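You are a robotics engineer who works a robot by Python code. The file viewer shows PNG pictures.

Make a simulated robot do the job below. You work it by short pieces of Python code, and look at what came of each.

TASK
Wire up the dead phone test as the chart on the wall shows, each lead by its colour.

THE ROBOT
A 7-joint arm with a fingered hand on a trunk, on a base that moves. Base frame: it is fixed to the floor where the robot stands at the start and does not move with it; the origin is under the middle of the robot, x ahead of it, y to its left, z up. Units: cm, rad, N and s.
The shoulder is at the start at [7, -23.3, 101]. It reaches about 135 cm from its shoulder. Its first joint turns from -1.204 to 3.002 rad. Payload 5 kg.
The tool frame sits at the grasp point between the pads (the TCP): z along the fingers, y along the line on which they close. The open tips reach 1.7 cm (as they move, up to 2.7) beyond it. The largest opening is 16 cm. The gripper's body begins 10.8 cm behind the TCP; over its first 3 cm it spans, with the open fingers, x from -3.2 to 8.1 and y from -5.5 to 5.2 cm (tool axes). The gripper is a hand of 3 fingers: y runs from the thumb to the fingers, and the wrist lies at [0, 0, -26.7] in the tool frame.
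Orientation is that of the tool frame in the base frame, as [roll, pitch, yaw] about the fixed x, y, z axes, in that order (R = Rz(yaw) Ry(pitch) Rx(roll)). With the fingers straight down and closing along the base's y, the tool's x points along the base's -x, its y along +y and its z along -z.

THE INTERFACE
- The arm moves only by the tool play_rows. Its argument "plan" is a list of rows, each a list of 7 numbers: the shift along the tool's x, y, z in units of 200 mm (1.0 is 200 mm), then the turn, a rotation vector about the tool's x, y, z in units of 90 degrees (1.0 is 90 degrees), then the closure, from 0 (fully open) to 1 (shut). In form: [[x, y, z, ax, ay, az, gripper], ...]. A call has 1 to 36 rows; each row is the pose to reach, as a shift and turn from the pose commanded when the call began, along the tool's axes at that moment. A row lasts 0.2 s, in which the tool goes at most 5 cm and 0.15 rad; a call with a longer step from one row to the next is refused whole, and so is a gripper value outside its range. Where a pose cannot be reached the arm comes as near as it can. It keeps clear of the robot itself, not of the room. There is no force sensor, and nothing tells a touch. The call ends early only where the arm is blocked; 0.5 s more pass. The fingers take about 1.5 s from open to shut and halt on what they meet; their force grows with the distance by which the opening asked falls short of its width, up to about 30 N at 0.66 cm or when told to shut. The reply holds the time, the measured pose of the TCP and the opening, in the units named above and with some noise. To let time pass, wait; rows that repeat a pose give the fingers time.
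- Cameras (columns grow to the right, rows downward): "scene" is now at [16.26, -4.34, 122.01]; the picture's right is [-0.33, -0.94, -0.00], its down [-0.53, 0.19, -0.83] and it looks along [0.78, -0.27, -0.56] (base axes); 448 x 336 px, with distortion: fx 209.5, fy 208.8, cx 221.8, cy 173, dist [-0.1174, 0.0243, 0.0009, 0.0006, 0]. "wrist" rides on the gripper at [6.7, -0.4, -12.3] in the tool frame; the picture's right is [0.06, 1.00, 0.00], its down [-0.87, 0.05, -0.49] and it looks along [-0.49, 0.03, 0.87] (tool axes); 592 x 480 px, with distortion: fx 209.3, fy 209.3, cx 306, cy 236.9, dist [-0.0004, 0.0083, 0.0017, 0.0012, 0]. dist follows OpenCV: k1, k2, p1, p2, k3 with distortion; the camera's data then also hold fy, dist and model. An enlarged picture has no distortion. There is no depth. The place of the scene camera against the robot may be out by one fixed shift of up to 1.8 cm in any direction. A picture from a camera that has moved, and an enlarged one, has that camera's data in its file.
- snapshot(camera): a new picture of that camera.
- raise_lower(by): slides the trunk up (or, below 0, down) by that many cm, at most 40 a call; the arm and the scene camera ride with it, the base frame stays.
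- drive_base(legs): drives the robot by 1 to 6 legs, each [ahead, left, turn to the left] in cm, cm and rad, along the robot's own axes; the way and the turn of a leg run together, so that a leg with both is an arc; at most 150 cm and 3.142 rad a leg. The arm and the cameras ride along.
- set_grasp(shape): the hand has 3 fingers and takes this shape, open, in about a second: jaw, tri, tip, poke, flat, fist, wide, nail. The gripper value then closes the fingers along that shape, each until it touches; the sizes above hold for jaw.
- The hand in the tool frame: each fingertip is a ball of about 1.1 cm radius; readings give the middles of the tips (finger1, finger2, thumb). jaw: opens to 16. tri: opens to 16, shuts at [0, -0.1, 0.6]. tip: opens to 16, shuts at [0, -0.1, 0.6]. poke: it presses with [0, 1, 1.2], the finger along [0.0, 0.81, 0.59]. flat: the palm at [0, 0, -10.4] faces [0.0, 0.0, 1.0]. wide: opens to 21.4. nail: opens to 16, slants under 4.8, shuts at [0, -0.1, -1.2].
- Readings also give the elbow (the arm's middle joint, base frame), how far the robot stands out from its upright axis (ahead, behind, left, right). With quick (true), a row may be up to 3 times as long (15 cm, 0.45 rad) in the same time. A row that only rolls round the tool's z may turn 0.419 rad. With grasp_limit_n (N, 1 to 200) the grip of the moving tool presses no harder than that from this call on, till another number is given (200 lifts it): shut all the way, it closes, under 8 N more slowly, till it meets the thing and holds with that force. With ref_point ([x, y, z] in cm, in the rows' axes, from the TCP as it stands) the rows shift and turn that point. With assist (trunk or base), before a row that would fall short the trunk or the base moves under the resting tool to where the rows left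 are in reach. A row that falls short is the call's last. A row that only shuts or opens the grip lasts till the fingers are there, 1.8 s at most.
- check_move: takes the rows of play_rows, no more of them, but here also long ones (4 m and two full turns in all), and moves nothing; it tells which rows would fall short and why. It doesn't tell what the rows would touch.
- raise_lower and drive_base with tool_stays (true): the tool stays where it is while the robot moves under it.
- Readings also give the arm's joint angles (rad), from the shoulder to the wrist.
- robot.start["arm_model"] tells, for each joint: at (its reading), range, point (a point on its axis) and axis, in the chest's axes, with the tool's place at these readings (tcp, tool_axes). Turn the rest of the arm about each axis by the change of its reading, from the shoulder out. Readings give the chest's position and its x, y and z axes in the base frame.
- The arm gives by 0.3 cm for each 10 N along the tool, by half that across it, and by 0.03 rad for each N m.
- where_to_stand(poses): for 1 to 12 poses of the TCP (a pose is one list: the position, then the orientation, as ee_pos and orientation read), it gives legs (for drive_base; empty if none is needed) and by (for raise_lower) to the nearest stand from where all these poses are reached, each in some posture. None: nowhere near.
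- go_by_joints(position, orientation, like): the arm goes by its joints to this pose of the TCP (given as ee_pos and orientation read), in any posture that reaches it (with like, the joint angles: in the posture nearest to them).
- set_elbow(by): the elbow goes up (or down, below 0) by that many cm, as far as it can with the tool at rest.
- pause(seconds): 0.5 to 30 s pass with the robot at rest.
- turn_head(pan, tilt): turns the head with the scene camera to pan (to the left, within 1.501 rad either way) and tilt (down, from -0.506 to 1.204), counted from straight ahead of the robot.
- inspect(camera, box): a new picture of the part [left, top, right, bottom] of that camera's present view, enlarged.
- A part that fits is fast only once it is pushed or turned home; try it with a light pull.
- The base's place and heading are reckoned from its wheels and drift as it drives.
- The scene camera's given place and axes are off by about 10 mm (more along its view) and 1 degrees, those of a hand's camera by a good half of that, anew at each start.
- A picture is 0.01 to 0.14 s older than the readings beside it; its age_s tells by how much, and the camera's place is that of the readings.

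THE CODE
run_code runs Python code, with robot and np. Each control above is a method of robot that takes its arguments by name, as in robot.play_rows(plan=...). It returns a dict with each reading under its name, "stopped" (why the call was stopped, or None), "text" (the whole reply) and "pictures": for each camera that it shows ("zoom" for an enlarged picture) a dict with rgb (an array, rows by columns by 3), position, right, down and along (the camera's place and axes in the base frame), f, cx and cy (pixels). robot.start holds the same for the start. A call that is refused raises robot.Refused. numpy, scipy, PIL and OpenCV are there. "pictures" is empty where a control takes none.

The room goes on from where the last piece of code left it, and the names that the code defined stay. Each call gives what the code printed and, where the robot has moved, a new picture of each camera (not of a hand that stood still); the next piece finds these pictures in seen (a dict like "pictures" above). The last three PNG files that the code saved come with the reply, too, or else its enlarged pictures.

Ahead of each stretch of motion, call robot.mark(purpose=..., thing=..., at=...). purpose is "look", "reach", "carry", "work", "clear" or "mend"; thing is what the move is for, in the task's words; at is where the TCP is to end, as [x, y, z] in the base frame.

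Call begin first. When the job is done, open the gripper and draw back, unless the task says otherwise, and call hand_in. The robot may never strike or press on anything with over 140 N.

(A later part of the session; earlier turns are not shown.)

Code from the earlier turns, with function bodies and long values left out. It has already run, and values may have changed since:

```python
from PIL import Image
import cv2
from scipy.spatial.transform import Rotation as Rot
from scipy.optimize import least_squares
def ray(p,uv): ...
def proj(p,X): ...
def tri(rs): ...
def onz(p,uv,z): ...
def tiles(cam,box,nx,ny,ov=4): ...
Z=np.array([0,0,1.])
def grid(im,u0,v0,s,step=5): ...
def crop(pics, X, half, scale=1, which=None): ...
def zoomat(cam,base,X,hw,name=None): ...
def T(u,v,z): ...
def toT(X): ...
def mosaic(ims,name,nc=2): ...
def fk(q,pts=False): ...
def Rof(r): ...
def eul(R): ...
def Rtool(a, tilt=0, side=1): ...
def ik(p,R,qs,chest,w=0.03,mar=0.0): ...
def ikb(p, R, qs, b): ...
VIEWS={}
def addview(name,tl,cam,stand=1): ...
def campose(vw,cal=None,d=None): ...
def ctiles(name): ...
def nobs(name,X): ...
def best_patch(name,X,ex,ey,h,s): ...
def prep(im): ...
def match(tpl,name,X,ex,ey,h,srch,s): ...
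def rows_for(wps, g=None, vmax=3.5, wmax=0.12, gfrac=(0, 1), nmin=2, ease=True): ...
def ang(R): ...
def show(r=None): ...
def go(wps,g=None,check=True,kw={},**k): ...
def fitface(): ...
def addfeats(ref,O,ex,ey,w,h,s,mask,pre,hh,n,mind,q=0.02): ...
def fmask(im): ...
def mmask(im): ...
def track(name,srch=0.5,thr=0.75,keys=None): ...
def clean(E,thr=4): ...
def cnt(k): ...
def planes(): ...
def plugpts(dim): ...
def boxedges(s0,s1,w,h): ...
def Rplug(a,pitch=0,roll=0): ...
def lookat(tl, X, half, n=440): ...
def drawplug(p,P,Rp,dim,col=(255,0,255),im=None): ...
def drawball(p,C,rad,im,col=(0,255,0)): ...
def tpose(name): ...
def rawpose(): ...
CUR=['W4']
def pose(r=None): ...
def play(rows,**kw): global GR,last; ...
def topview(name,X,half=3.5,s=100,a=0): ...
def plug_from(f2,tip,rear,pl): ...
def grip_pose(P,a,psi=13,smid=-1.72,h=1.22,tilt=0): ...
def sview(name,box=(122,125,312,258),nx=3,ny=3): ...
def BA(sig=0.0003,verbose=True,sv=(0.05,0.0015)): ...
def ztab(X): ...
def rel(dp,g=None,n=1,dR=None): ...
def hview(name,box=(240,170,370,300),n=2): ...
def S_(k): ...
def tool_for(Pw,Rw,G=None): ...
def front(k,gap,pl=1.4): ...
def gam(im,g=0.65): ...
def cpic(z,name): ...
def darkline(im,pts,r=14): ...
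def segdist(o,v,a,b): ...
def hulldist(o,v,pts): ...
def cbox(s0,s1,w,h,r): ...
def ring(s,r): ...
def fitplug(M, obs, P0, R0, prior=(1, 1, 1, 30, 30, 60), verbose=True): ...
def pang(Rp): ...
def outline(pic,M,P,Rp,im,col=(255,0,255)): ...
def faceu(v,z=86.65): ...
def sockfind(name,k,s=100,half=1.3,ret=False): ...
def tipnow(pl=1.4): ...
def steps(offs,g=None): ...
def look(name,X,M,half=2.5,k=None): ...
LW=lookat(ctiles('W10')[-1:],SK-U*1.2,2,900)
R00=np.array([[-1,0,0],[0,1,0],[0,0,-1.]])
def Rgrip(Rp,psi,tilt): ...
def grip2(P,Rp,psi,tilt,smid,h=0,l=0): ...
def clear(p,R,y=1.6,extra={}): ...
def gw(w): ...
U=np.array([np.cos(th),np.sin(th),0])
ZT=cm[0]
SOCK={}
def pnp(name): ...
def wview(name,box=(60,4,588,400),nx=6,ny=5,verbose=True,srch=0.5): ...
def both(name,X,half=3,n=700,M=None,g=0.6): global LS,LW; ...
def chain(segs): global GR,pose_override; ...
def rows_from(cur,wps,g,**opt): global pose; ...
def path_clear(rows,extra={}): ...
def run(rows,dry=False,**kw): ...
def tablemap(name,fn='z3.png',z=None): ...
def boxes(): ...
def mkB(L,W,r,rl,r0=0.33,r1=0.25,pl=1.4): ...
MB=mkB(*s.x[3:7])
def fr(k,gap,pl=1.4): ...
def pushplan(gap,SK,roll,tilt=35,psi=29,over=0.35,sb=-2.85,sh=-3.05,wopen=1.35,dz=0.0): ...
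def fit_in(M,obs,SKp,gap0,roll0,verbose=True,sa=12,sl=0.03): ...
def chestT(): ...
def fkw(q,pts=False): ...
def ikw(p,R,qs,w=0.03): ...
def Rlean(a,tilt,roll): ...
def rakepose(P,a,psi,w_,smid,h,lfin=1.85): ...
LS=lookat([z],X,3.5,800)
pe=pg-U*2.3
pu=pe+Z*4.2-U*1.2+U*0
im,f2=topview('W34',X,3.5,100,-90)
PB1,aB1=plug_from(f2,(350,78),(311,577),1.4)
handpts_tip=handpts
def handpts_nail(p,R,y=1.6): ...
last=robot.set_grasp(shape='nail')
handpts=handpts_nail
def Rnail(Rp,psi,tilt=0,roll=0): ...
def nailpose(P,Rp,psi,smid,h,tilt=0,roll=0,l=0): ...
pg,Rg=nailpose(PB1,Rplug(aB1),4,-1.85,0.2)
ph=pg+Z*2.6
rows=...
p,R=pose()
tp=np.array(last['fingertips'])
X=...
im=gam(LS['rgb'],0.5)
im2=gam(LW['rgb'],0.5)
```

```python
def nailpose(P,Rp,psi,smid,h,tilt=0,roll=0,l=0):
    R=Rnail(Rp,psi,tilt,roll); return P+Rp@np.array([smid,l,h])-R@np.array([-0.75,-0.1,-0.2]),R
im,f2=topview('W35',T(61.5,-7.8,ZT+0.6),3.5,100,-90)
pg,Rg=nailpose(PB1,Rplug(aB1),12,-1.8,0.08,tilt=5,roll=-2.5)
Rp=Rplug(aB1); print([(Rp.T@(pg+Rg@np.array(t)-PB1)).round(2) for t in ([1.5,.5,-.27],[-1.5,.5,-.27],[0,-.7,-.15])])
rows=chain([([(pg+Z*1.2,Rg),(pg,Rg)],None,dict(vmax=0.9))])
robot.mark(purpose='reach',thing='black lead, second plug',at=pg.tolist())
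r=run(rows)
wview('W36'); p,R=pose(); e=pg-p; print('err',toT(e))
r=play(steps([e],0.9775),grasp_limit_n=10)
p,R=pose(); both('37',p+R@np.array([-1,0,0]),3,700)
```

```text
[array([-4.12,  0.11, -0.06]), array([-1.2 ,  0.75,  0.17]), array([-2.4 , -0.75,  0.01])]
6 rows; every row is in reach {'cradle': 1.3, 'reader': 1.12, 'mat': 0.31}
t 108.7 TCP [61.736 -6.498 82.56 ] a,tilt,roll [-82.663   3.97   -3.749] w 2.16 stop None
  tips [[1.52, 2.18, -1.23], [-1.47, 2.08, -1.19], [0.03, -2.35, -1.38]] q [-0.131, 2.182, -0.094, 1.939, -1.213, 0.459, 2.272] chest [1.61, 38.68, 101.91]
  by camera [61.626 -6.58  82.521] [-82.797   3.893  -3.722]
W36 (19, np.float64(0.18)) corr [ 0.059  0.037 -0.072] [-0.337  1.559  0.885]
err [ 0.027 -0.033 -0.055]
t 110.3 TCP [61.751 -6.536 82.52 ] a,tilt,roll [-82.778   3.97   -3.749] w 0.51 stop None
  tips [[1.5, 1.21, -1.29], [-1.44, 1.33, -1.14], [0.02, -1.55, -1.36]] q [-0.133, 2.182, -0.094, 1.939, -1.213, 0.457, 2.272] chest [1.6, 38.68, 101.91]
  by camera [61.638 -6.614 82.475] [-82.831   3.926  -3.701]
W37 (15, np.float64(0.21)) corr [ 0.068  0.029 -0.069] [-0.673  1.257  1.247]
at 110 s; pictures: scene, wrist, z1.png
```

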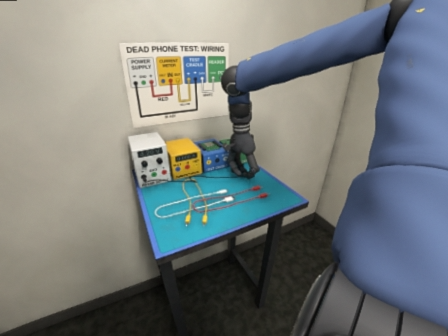

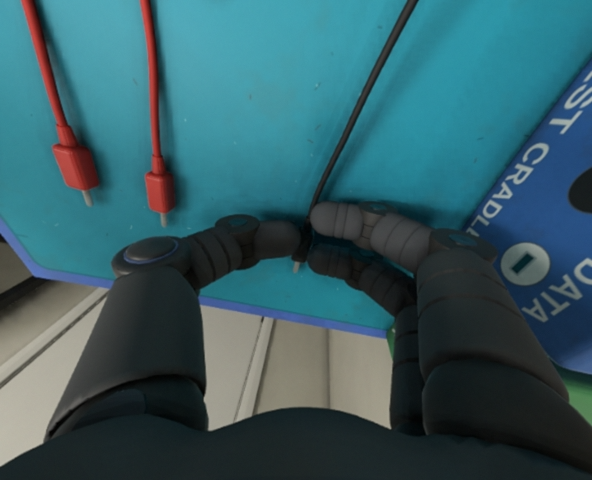

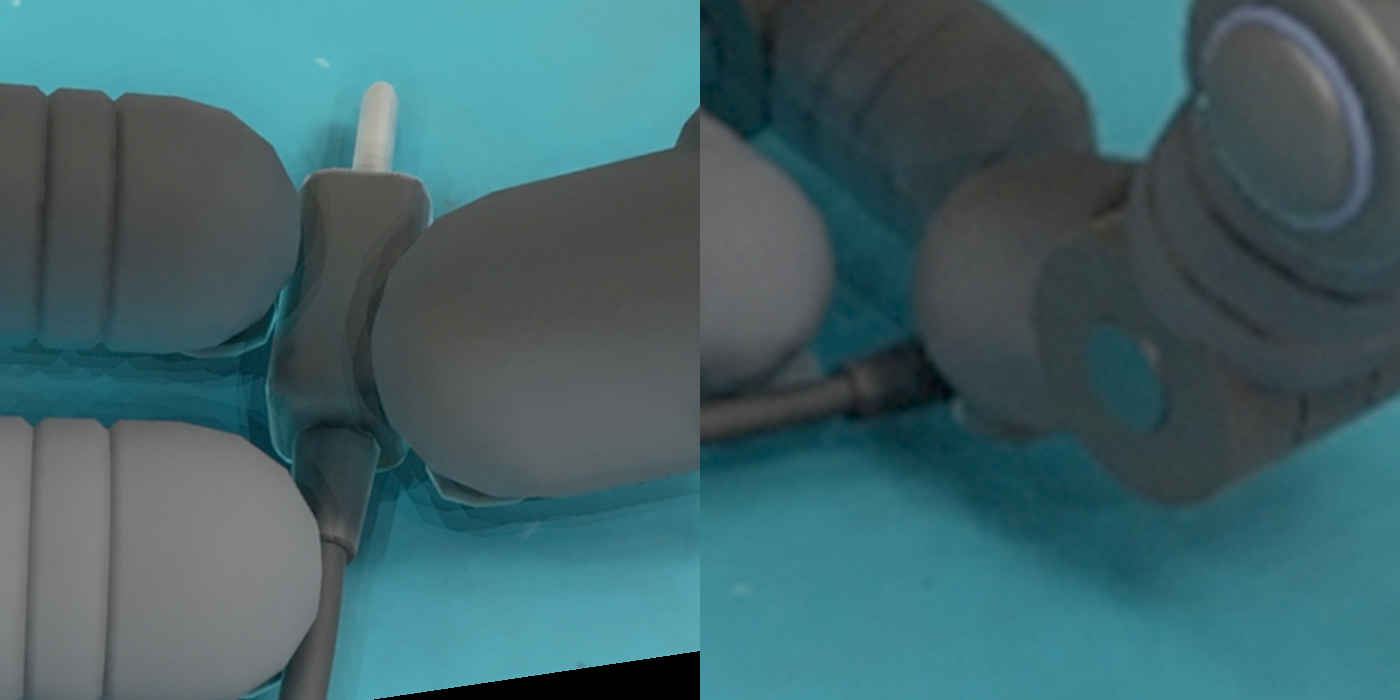

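```python
LWa,LSa=LW,LS
robot.mark(purpose='carry',thing='black lead, to test cradle -',at=(p+Z*3).tolist())
r=play(steps([Z*0.15,Z*0.4,Z*0.9,Z*1.6,Z*2.3,Z*3.0]))
p,R=pose(); both('38',p+R@np.array([-1,0,0]),3,700)
```

```text
t 112.0 TCP [61.846 -6.584 85.39 ] a,tilt,roll [-82.778   3.97   -3.749] w 0.39 stop None
  tips [[1.51, 1.12, -1.18], [-1.51, 1.19, -1.2], [0.01, -1.51, -1.25]] q [-0.106, 2.217, -0.094, 1.927, -1.229, 0.504, 2.255] chest [1.64, 38.59, 101.82]
  by camera [61.804 -6.589 85.466] [-82.679   4.013  -3.608]
W38 (22, np.float64(0.16)) corr [-0.072  0.014 -0.003] [ 2.216 -0.59   1.731]
at 112 s; pictures: scene, wrist, z1.png
```

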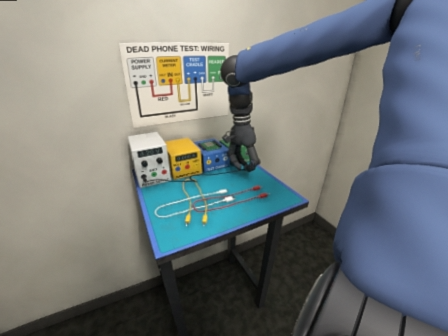

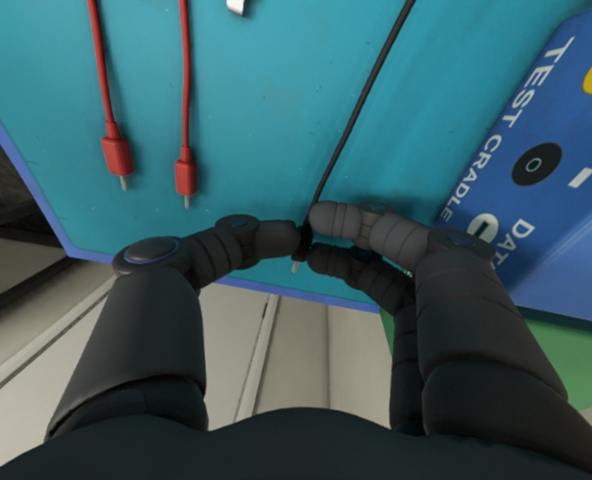

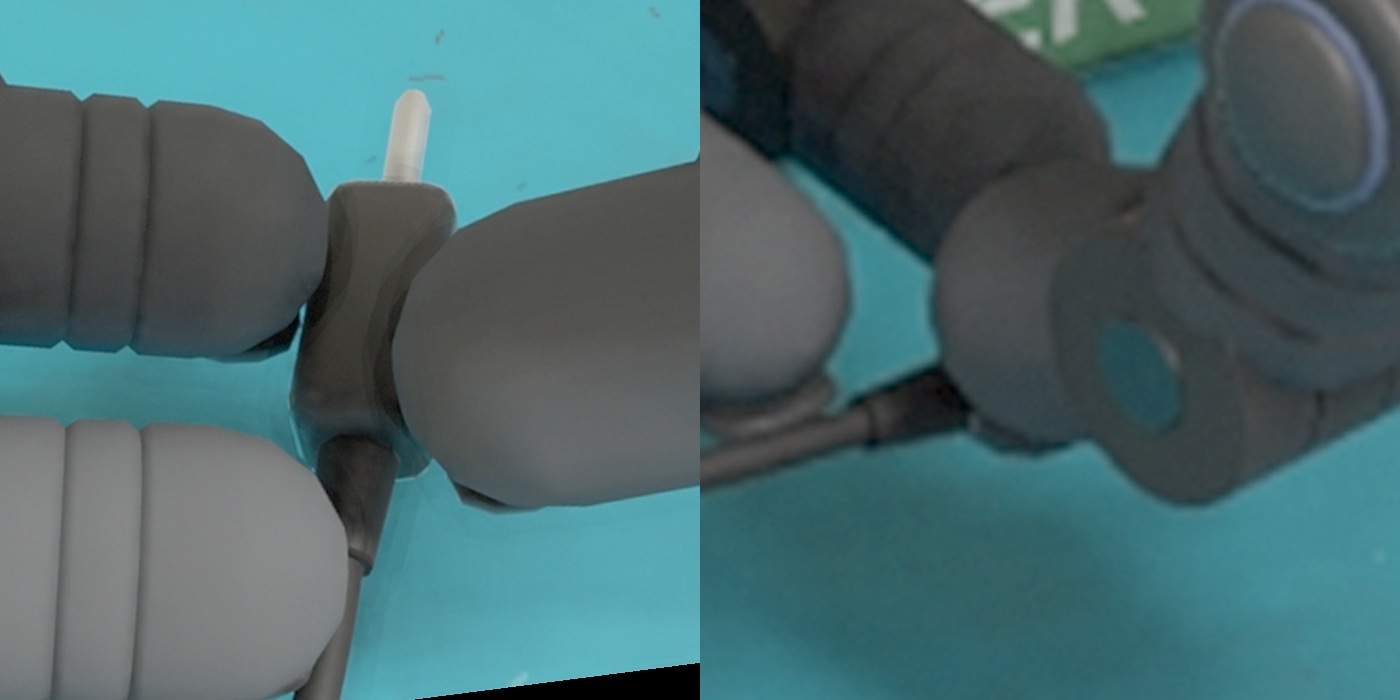

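```python
ob=[(LW,'pin',[(393,110),(388,145),(384,175),(431,112),(426,145),(421,175),(414,89)]),(LW,'body',[(332,190),(350,181),(400,182),(435,185),(455,205),(290,400),(294,430),(310,465),(410,477),(428,465)]),(LW,'rel',[(372,567),(385,510)]),
    (LS,'rel',[(165,405),(200,387),(230,373),(180,443),(220,436),(250,431)]),(LS,'tail',[(168,424)])]
p37,R37=tpose('W37'); P0=p+R@(R37.T@(PB1-p37)); 
P,Rp=fitplug(MB,ob,P0,Rplug(aB1+4,3,0))
mosaic([outline(l,MB,P,Rp,gam(l['rgb'],0.5)) for l in (LW,LS)],'z1.png')
print([(Rp.T@(p+R@np.array(t)-P)).round(2) for t in last['fingertips']])
GP=(R.T@(P-p),R.T@Rp)
for ro in (-15,0,15): print(ro,ang(tool_for(SOCK['C-'],Rplug(0,0,ro))[1]),clear(*tool_for(SOCK['C-'],Rplug(0,0,ro)),1.35))
```

```text
res [ 0.01  0.   -0.01  0.01  0.01  0.    0.01  0.   -0.01  0.    0.01 -0.02  0.01  0.01  0.02  0.02  0.01 -0.   -0.   -0.08 -0.05 -0.04 -0.08 -0.06 -0.04  0.04]
front [61.651 -9.139 85.546] tip [ 61.584 -10.537  85.583] a,pitch,roll [-92.776   1.534  -2.543] sig [0.01  0.023 0.032] [0.228 0.583 2.594]
[array([-4.3 ,  0.87,  1.07]), array([-1.34,  1.47,  1.25]), array([-2.36, -1.45,  1.26])]
-15 [ 10.564   0.231 -15.593] {'meter': 0.98, 'cradle': 0.29, 'board': 2.49, 'reader': 2.19, 'mat': 3.84}
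0 [10.172  2.943 -0.835] {'meter': 1.13, 'cradle': 0.29, 'board': 2.49, 'reader': 0.81, 'mat': 4.53}
15 [10.482  5.812 13.925] {'meter': 1.71, 'cradle': 0.29, 'board': 2.49, 'reader': 0.12, 'mat': 3.98}
at 112 s; pictures: z1.png
```

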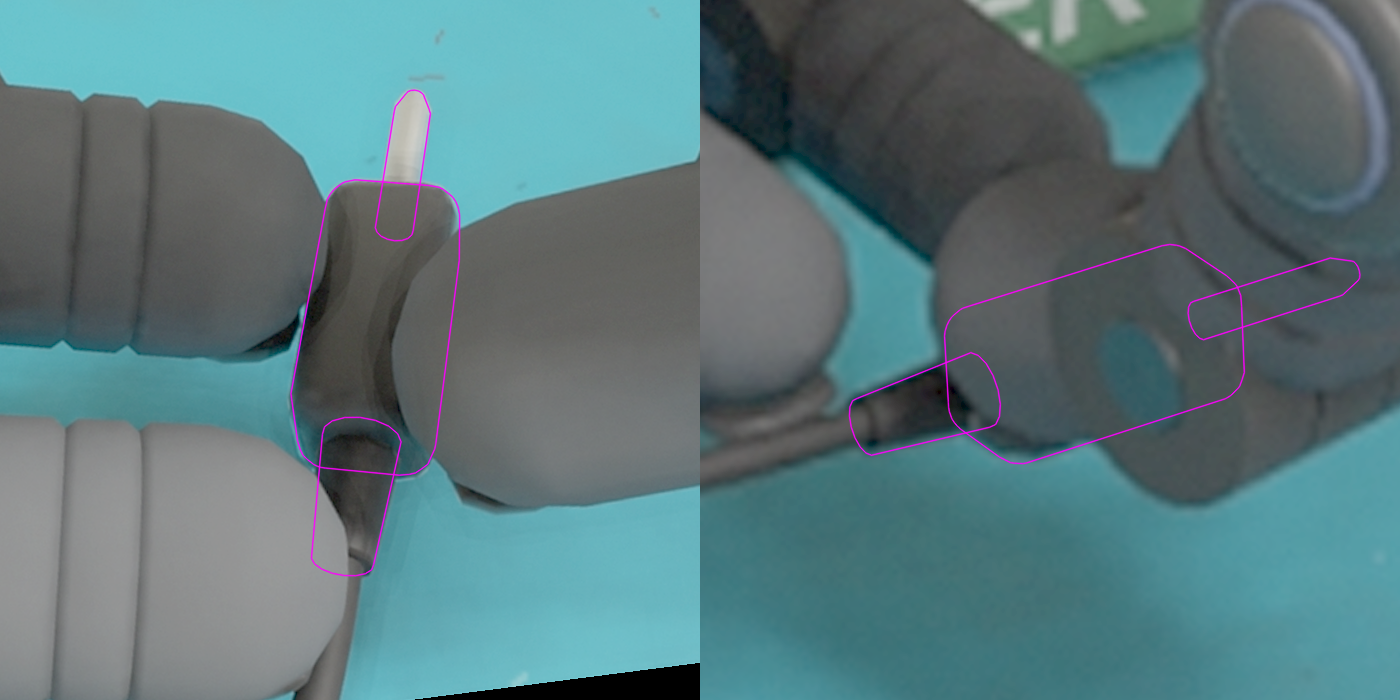

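```python
XC=T(56.0,4.7,ZT+0.4); XA=T(51.2,4.9,ZT+0.4)
LC=[lookat(ctiles(v),XC,2.6,520) for v in ('W28','W29','S0','W8')]
LA=[lookat(ctiles(v),XA,2.6,520) for v in ('W28','W29','S0','W2')]
mosaic([l['rgb'] for l in LC],'z1.png'); mosaic([l['rgb'] for l in LA],'z2.png')
```

```text
at 112 s; pictures: z1.png, z2.png
```

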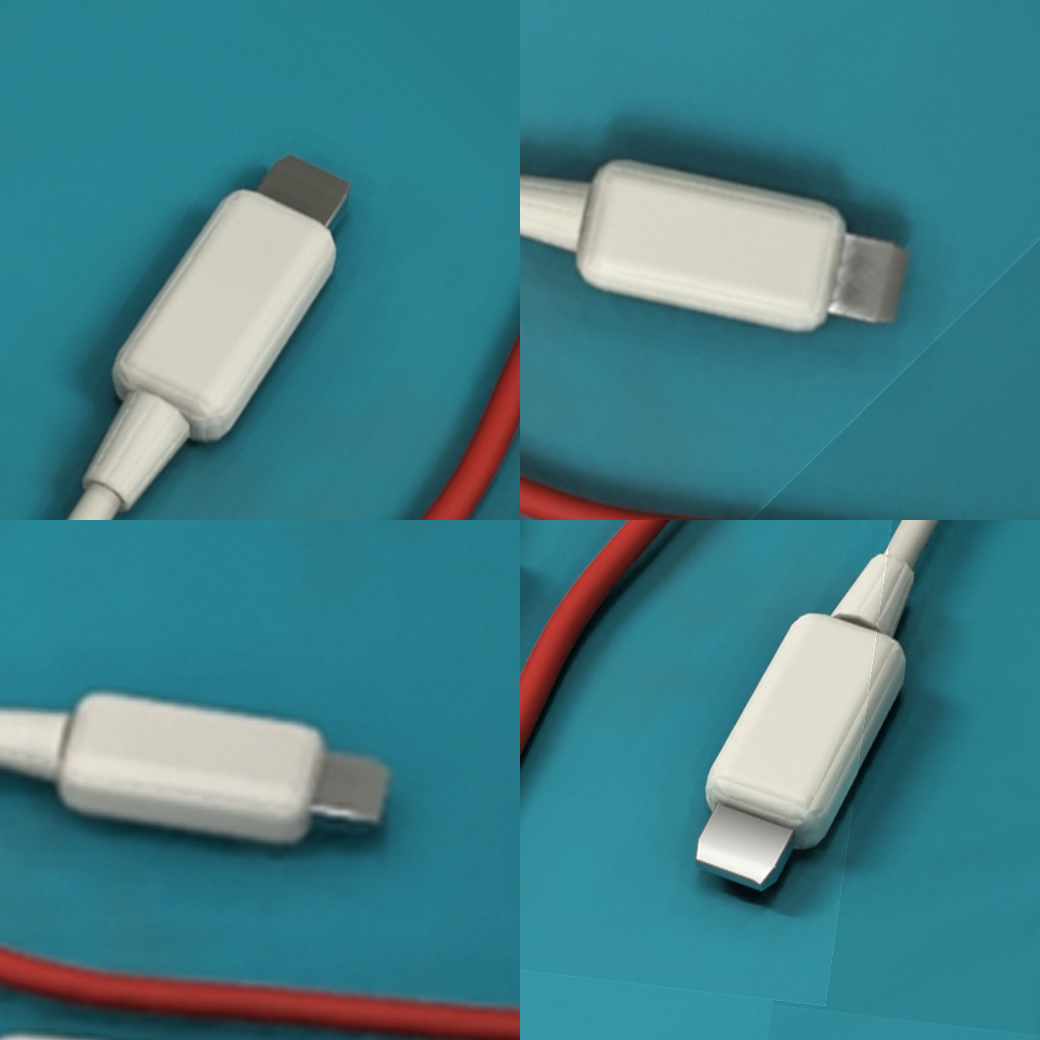

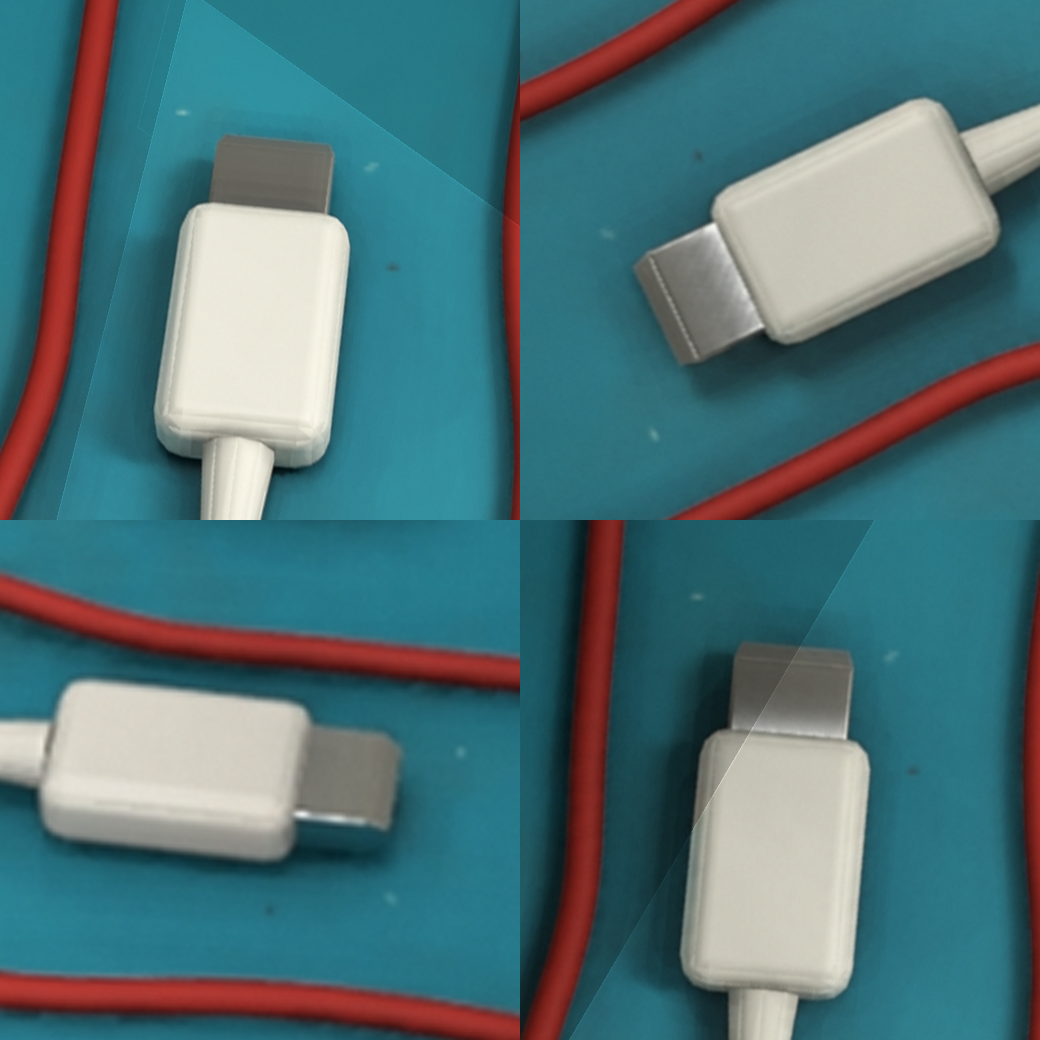

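```python
def mkU(L,W,H,r,pl,pw,ph,rl=1.05):
    sh=np.vstack([cbox(-0.1,pl-0.17,pw,ph,0),cbox(pl-0.171,pl,pw-0.1,ph-0.14,0)])
    return dict(body=(cbox(-L,0,W,H,r),r),pin=(sh,0.0),rel=(np.vstack([ring(-L+0.1,0.31),ring(-L-rl,0.22)]),0.0),tail=(np.vstack([ring(-L-rl,0.001),ring(-L-rl-0.001,0.001)]),0.0),pl=pl,H=H,W=W)
def fitdims(obs,X0,a0,d0):
    rs=[(ray(pic,q),part) for pic,part,pts in obs for q in pts]
    def mk(x):
        M=mkU(*x[3:]); P=T(x[0],x[1],0); P[2]=ztab(P)+x[5]/2; return M,P,Rplug(x[2])
    def f(x):
        M,P,Rp=mk(x); return np.r_[[(hulldist(o,v,M[part][0]@Rp.T+P)-M[part][1])/0.02 for (o,v),part in rs],(x[3:]-d0)/0.2]
    s=least_squares(f,[*X0,a0,*d0],loss='soft_l1'); print(s.x.round(3),abs(s.fun*0.02).mean()); return mk(s.x)
oC=[(LC[0],'body',[(222,200),(170,285),(118,360),(114,380),(205,441),(222,435),(280,345),(333,265),(332,235),(250,190)]),(LC[0],'pin',[(260,182),(275,160),(292,155),(348,179),(349,200),(338,222)]),
(LC[1],'body',[(100,160),(200,181),(300,201),(325,220),(305,318),(280,332),(170,310),(75,288),(58,265),(73,180)]),(LC[1],'pin',[(340,235),(385,244),(376,318),(330,319)]),
(LC[2],'body',[(100,173),(200,188),(300,203),(325,220),(300,320),(280,325),(180,308),(80,292),(58,265)]),(LC[2],'pin',[(345,235),(389,248),(385,300),(340,307)]),
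(LC[3],'body',[(280,97),(235,175),(188,258),(187,280),(290,328),(310,310),(350,235),(385,165),(380,125)]),(LC[3],'pin',[(180,325),(177,345),(240,371),(258,358)])]
MC,PWC,RWC=fitdims(oC,(55.9,3.7),-93,np.array([2.5,1.25,0.75,0.2,0.7,0.83,0.3]))
oA=[(LA[0],'body',[(185,220),(170,320),(156,415),(165,450),(190,460),(300,468),(325,450),(338,350),(350,240),(335,215),(200,204)]),(LA[0],'pin',[(212,185),(218,140),(270,139),(330,144),(332,185)]),
(LA[1],'body',[(200,190),(300,141),(390,100),(420,104),(480,230),(470,255),(370,300),(270,343),(248,332),(192,215)]),(LA[1],'pin',[(160,237),(115,263),(138,315),(165,364),(215,343)]),
(LA[2],'body',[(80,160),(190,170),(295,182),(310,200),(290,330),(270,341),(160,330),(60,318),(40,290)]),(LA[2],'pin',[(340,208),(385,215),(400,235),(388,315),(370,330),(320,327)]),
(LA[3],'body',[(182,230),(172,330),(161,440),(175,465),(310,478),(334,455),(342,350),(350,245),(335,220)]),(LA[3],'pin',[(212,180),(220,124),(280,126),(330,133),(330,190)])]
MA,PWA,RWA=fitdims(oA,(51.0,4.0),-93,np.array([2.5,1.7,0.85,0.2,1.0,1.2,0.45]))
mosaic([outline(l,MC,PWC,RWC,l['rgb'].copy()) for l in LC]+[outline(l,MA,PWA,RWA,l['rgb'].copy()) for l in LA],'z1.png',4)
```

```text
[ 55.937   4.108 -96.569   2.589   1.281   0.804   0.291   0.679   0.846   0.162] 0.013778549928179024
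[ 51.139   4.459 -93.437   2.587   1.691   0.902   0.292   0.894   1.186   0.438] 0.009287389734477604
at 112 s; pictures: none, as the robot has not moved
```

```python
Pk=T(68.6,5.8,ZT+0.62)
w1=tool_for(T(62.5,-4,85.6),Rplug(-65,1,-2)); w2=tool_for(T(65.5,2.5,85.2),Rplug(-22,0,-1)); w3=tool_for(Pk+Z*1.0,Rplug(0,0,0)); w4=tool_for(Pk,Rplug(0,0,0))
rows=chain([([w1,w2,w3],None,dict(vmax=1.6,wmax=0.11))])
robot.mark(purpose='carry',thing='black lead, second plug, laid aside till DATA is in',at=w4[0].tolist())
r=run(rows)
p,R=pose(); both('39',p+R@GP[0],4,600,MB); tablemap('S39')
```

```text
17 rows; every row is in reach {'cradle': 1.66, 'reader': 1.68, 'mat': 1.66}
t 115.8 TCP [66.044  5.92  83.8  ] a,tilt,roll [10.301  2.923 -1.121] w 0.39 stop None
  tips [[1.51, 1.12, -1.18], [-1.51, 1.19, -1.2], [0.01, -1.51, -1.25]] q [-0.264, 2.337, 0.007, 1.993, -0.925, 0.471, 0.918] chest [1.71, 38.65, 102.09]
  by camera [66.086  5.837 83.714] [10.356  2.783 -1.105]
W39 (29, np.float64(0.24)) corr [ 0.005 -0.049 -0.054] [ 0.814 -0.131  0.602]
at 116 s; pictures: scene, wrist, z1.png, z3.png
```

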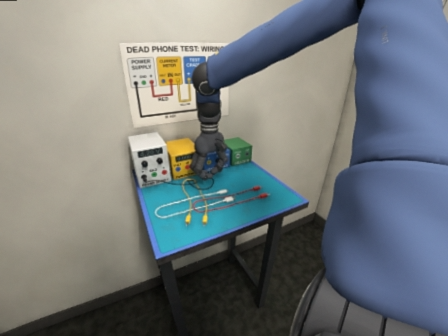

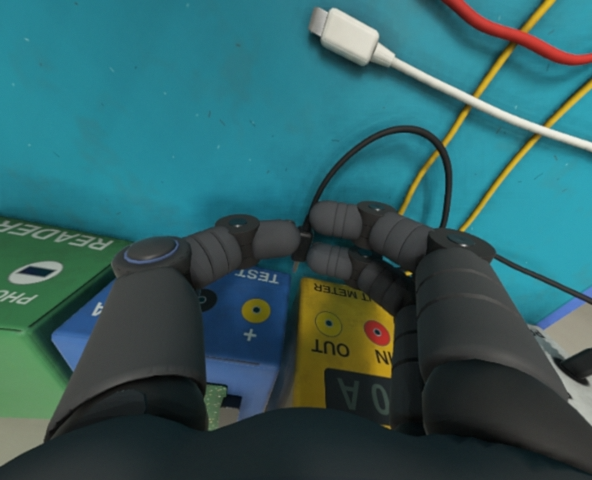

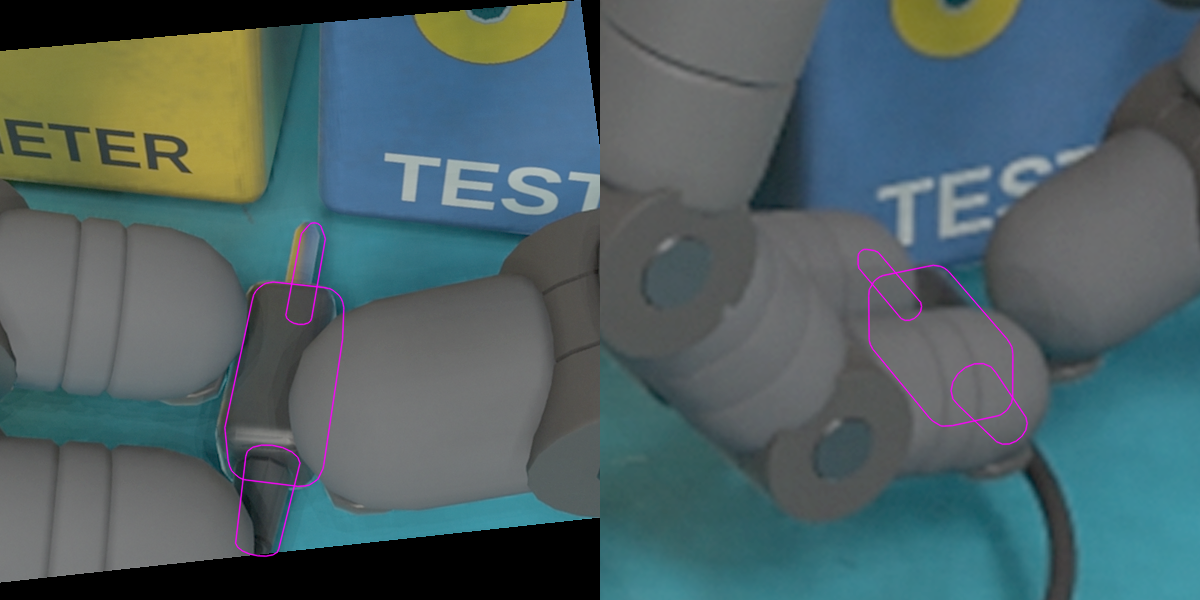

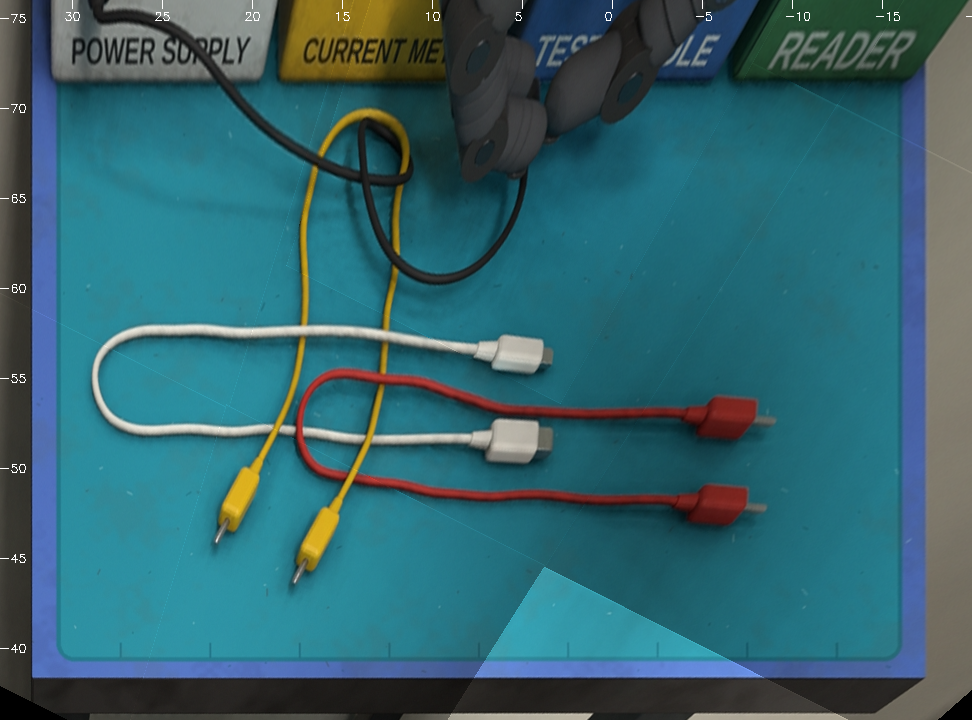

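```python
both('40',T(60,4,ZT+0.6),12)
tablemap('S40')
print(toT(w4[0]),pang(Rplug(0)))
```

```text
W40 (29, np.float64(0.25)) corr [ 0.006 -0.049 -0.054] [ 0.821 -0.161  0.598]
[66.045  5.83  82.736] [ 0. -0.  0.]
at 116 s; pictures: z1.png, z3.png
```

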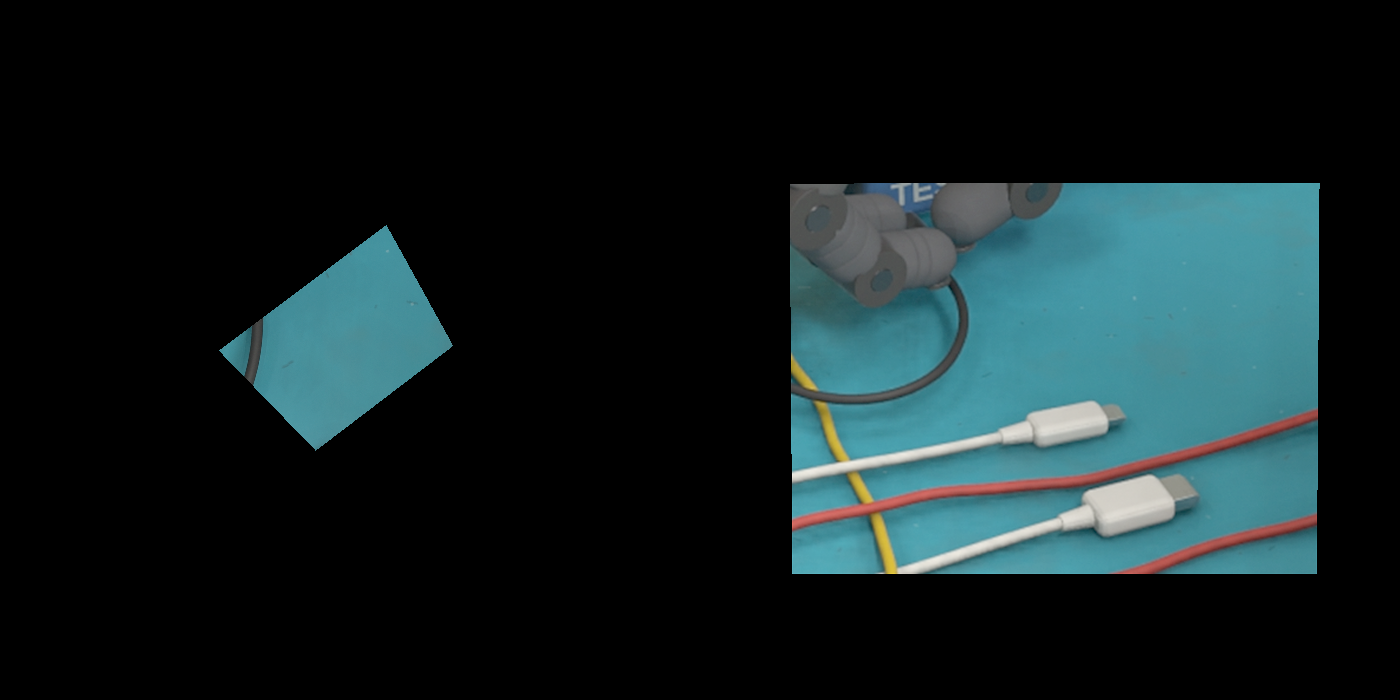

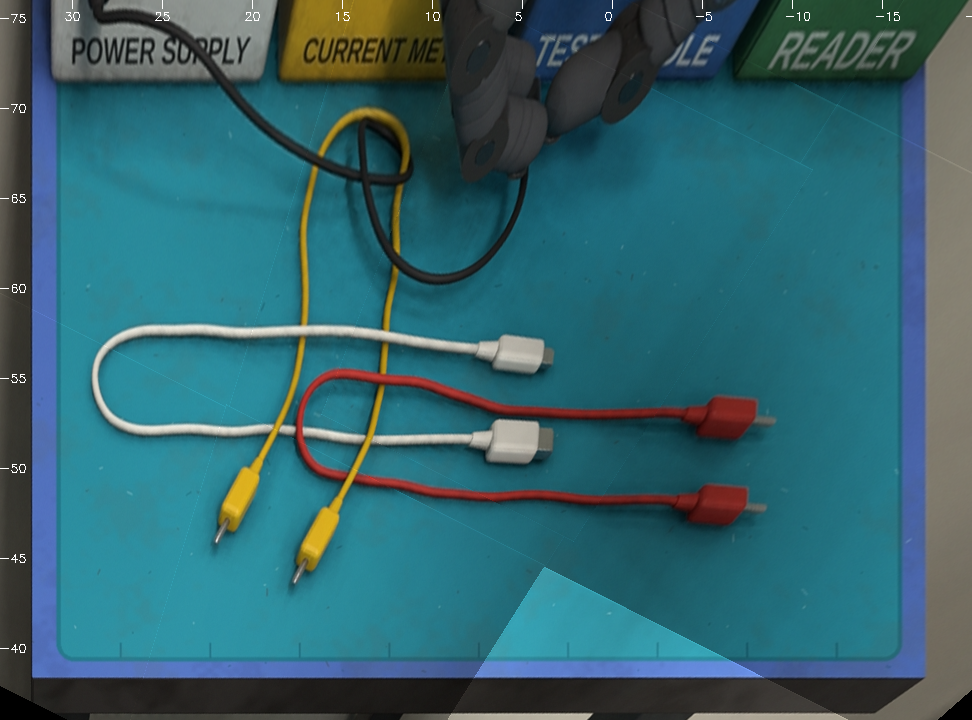

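```python
S=robot.snapshot(camera='scene')['pictures']['scene']; W=robot.snapshot(camera='wrist')['pictures']['wrist']
z1=robot.inspect(camera='scene',box=[110,100,330,265])['pictures']['zoom']
z2=robot.inspect(camera='wrist',box=[100,20,520,360])['pictures']['zoom']
print(z1['rgb'].shape,z2['rgb'].shape)
Image.fromarray(cv2.resize(gam(z1['rgb'],0.8),None,fx=2,fy=2,interpolation=cv2.INTER_CUBIC)).save('z1.png')
Image.fromarray(cv2.resize(gam(z2['rgb'],0.7),None,fx=2,fy=2,interpolation=cv2.INTER_CUBIC)).save('z2.png')
print(GP[0],pang(pose()[1]@GP[1]))
```

```text
(333, 448, 3) (483, 592, 3)
[-2.506 -0.481  0.126] [ 0.146 -0.158 -0.295]
at 116 s; pictures: z1.png, z2.png
```

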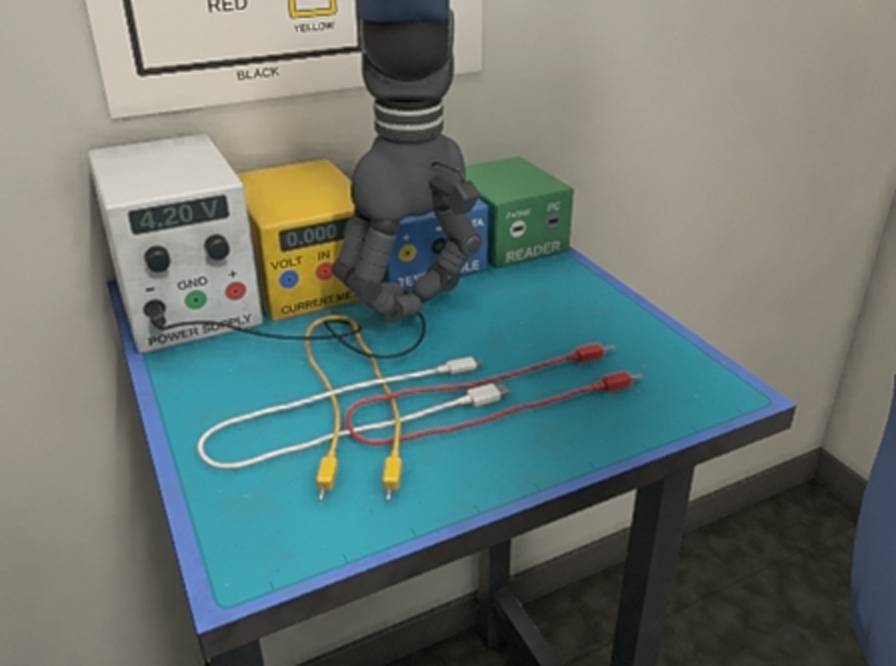

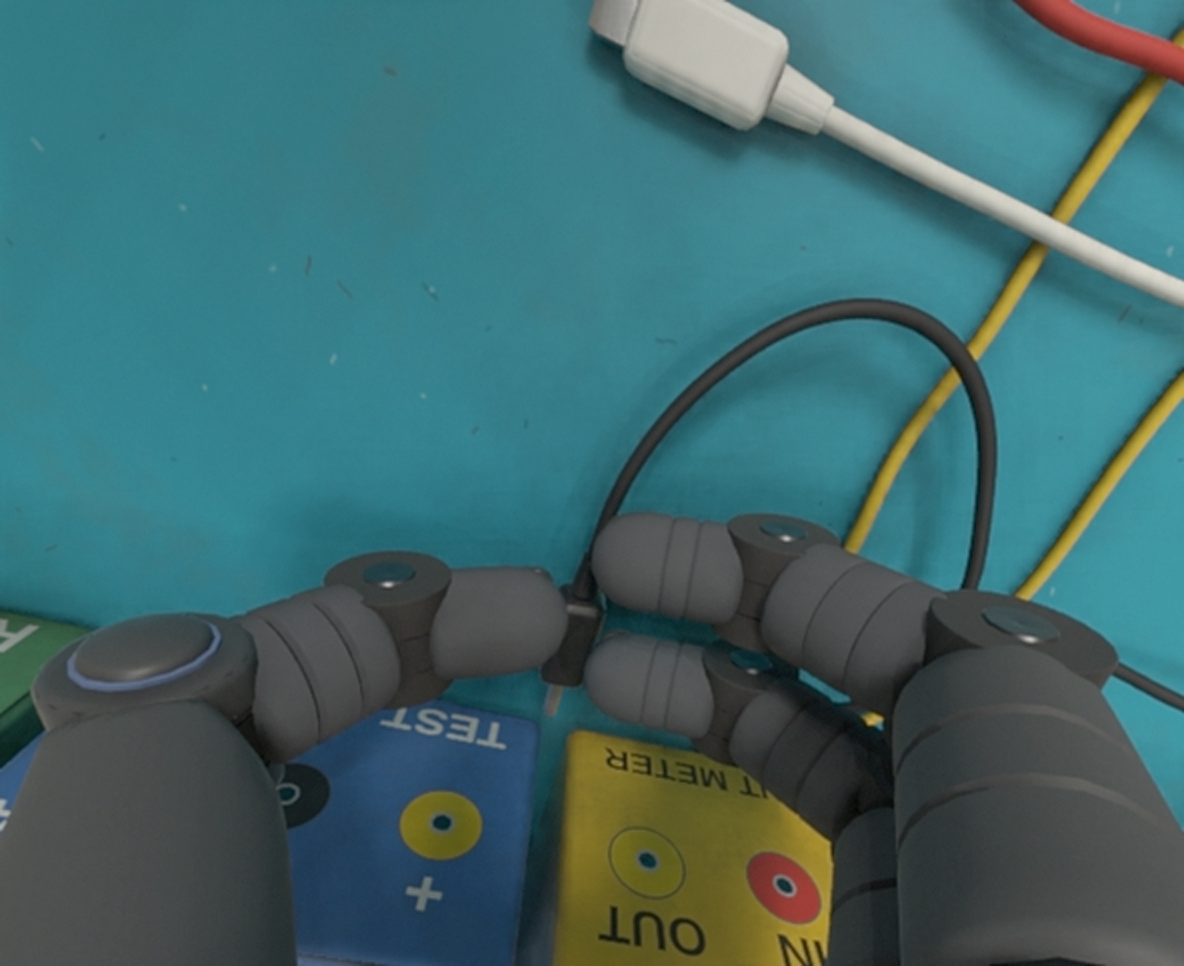

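```python
print(toT(PWC),pang(RWC),toT(PWA),pang(RWA))
PWC0=T(*toT(PWC)[:2],ZT+0.40); RWC0=Rplug(pang(RWC)[0])
hv=nailpose(PWC0,RWC0,12,-1.8,0.08+1.7,tilt=5,roll=-2.5)
up=(w4[0]+Z*2.6-U*0.3,w4[1])
mid=((w4[0]+hv[0])/2+Z*3.0-U*1.0,(Rot.from_matrix(w4[1])*Rot.from_rotvec(0.45*(Rot.from_matrix(w4[1]).inv()*Rot.from_matrix(hv[1])).as_rotvec())).as_matrix())
rows=chain([([w4],None,dict(vmax=0.6)),(None,gw(2.2),{})])
print(len(rows),toT(hv[0]),ang(hv[1]))
```

```text
[55.937  4.108 82.525] [-96.569  -0.      0.   ] [51.139  4.459 82.574] [-93.437  -0.      0.   ]
3 [56.158  6.634 84.043] [-84.593   4.381  -3.484]
at 116 s; pictures: none, as the robot has not moved
```

```python
robot.mark(purpose='carry',thing='black lead plug',at=[float(x) for x in w4[0]])
r=run(chain([([w4],None,dict(vmax=0.6)),(None,gw(2.2),{})]))
robot.mark(purpose='reach',thing='white lead small plug',at=[float(x) for x in hv[0]])
p,R=pose()
up=(p+Z*2.2-U*0.2,R)
rows=chain([([up,mid,hv],None,dict(vmax=2.5,wmax=0.12))])
r=run(rows)
both('41',PWC0-RWC0[:,0]*1.2,3.2)
im,f2=topview('W41',PWC0-RWC0[:,0]*1.2+Z*0.0,3.5,100,-96.6); Image.fromarray(gam(im,0.8)).save('z2.png')
```

```text
3 rows; every row is in reach {'mat': 0.65, 'cradle': 2.94}
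t 117.4 TCP [66.029  5.849 82.69 ] a,tilt,roll [10.322  3.152 -0.663] w 2.13 stop None
  tips [[1.5, 2.08, -1.14], [-1.5, 2.22, -1.22], [0.0, -2.25, -1.29]] q [-0.272, 2.323, 0.005, 1.997, -0.916, 0.454, 0.92] chest [1.7, 38.64, 102.09]
  by camera [66.153  6.023 82.743] [10.292  3.152 -0.713]
17 rows; every row is in reach {'cradle': 2.89, 'mat': 1.72}
t 121.4 TCP [56.084  6.384 83.99 ] a,tilt,roll [-84.507   4.257  -3.634] w 2.14 stop None
  tips [[1.5, 2.08, -1.14], [-1.57, 2.14, -1.22], [0.0, -2.25, -1.29]] q [-0.201, 2.257, 0.105, 2.154, -1.164, 0.483, 2.623] chest [1.67, 38.64, 102.07]
  by camera [55.986  6.393 84.016] [-84.636   4.242  -3.607]
W41 (29, np.float64(0.33)) corr [ 0.065  0.003 -0.037] [0.346 1.046 0.098]
at 121 s; pictures: scene, wrist, z1.png, z2.png
```

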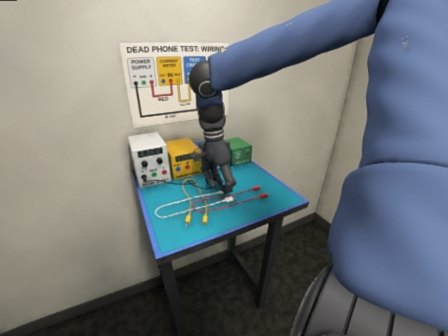

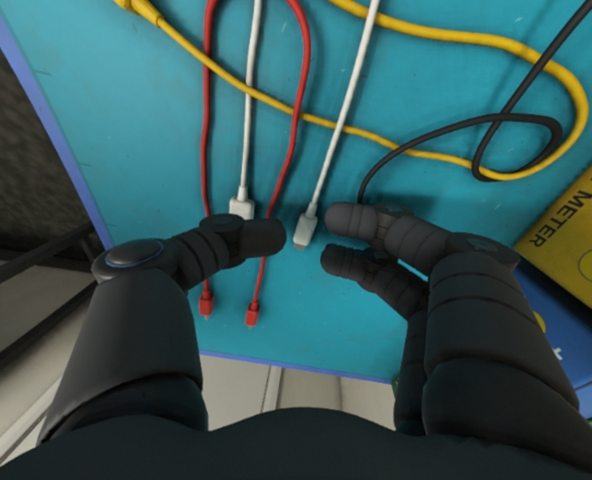

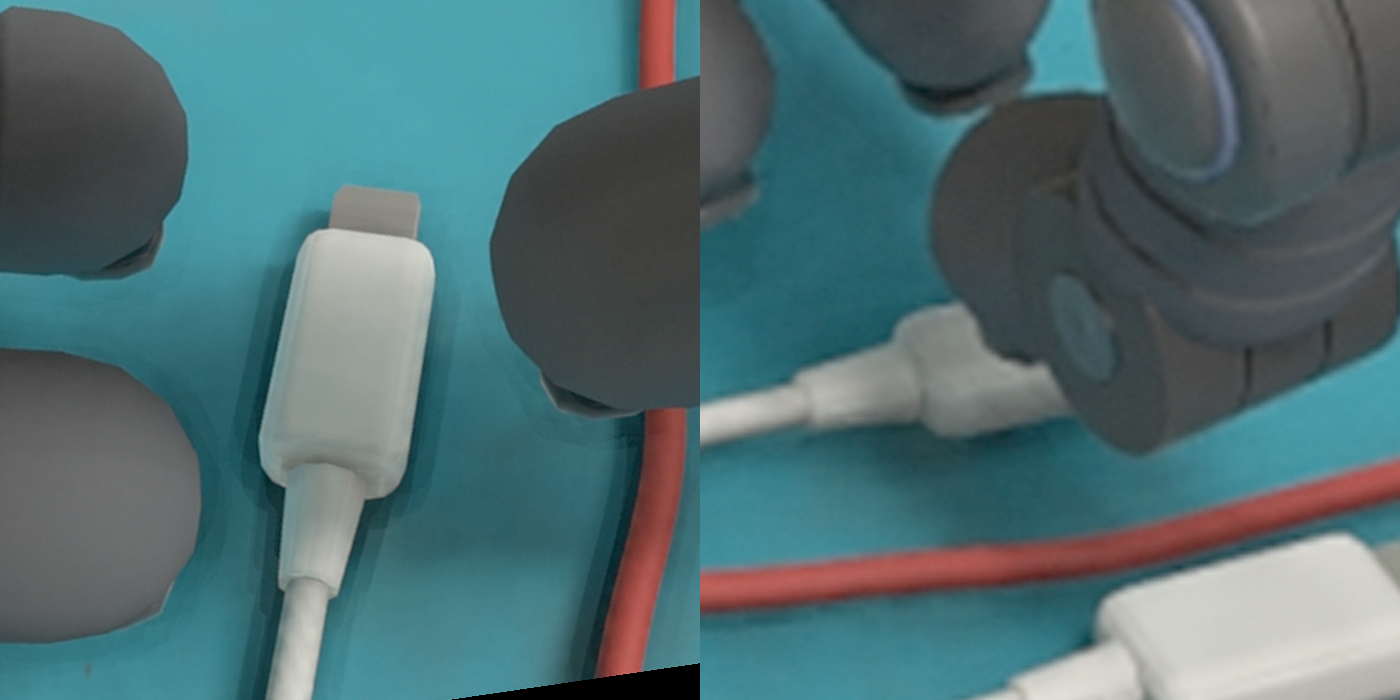

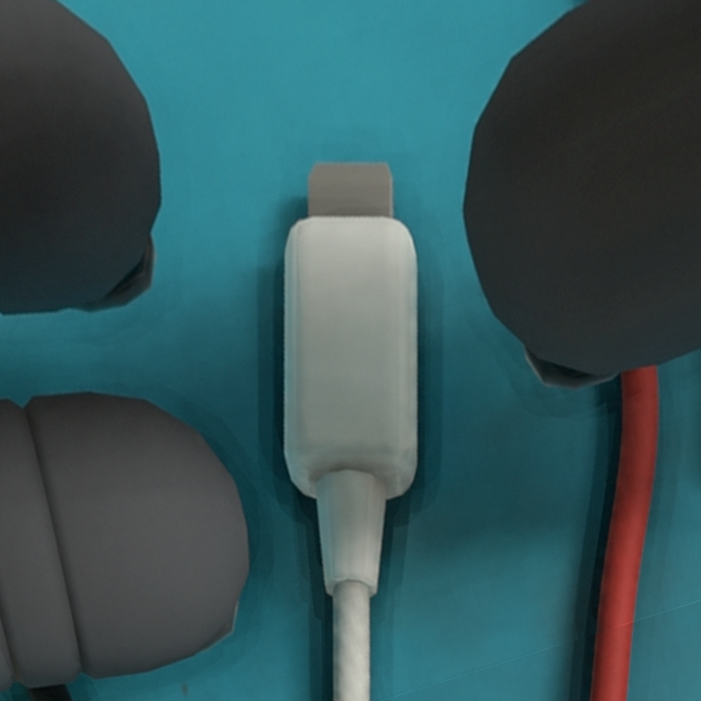

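```python
gp=nailpose(PWC0,RWC0,12,-1.8,-0.10,tilt=5,roll=-2.5)
robot.mark(purpose='reach',thing='white lead small plug',at=[float(x) for x in gp[0]])
r=run(chain([([gp],None,dict(vmax=0.7))]))
wview('W42'); p,R=pose(); print('err',(RWC0.T@(p-gp[0])).round(3),ang(R),ang(gp[1]))
W=robot.snapshot(camera='wrist')['pictures']['wrist']; X=PWC0-RWC0[:,0]*1.5
VIEWS['W42']['tiles'].append(zoomat('wrist',W,X,58)); LW=lookat(ctiles('W42')[-1:],X,2.5,700)
Image.fromarray(outline(LW,MC,PWC0,RWC0,gam(LW['rgb'],0.6))).save('z1.png')
for t in last['fingertips']: print((RWC0.T@(p+R@np.array(t)-PWC0)).round(2))
```

```text
5 rows; every row is in reach {'mat': -0.07}
t 122.8 TCP [55.997  6.791 82.01 ] a,tilt,roll [-84.605   4.483  -3.233] w 2.21 stop None
  tips [[1.5, 2.08, -1.14], [-1.57, 2.14, -1.22], [0.0, -2.25, -1.29]] q [-0.23, 2.244, 0.106, 2.164, -1.147, 0.445, 2.641] chest [1.67, 38.66, 102.07]
  by camera [56.108  6.721 82.058] [-84.528   4.419  -3.255]
W42 (29, np.float64(0.23)) corr [ 0.017  0.11  -0.043] [0.227 0.764 0.406]
err [-0.027 -0.01  -0.012] [-84.523   4.402  -3.207] [-84.593   4.381  -3.484]
[-4.55  1.68  0.53]
[-1.58  2.39  0.84]
[-2.2  -2.23  1.04]
at 123 s; pictures: scene, wrist, z1.png
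```

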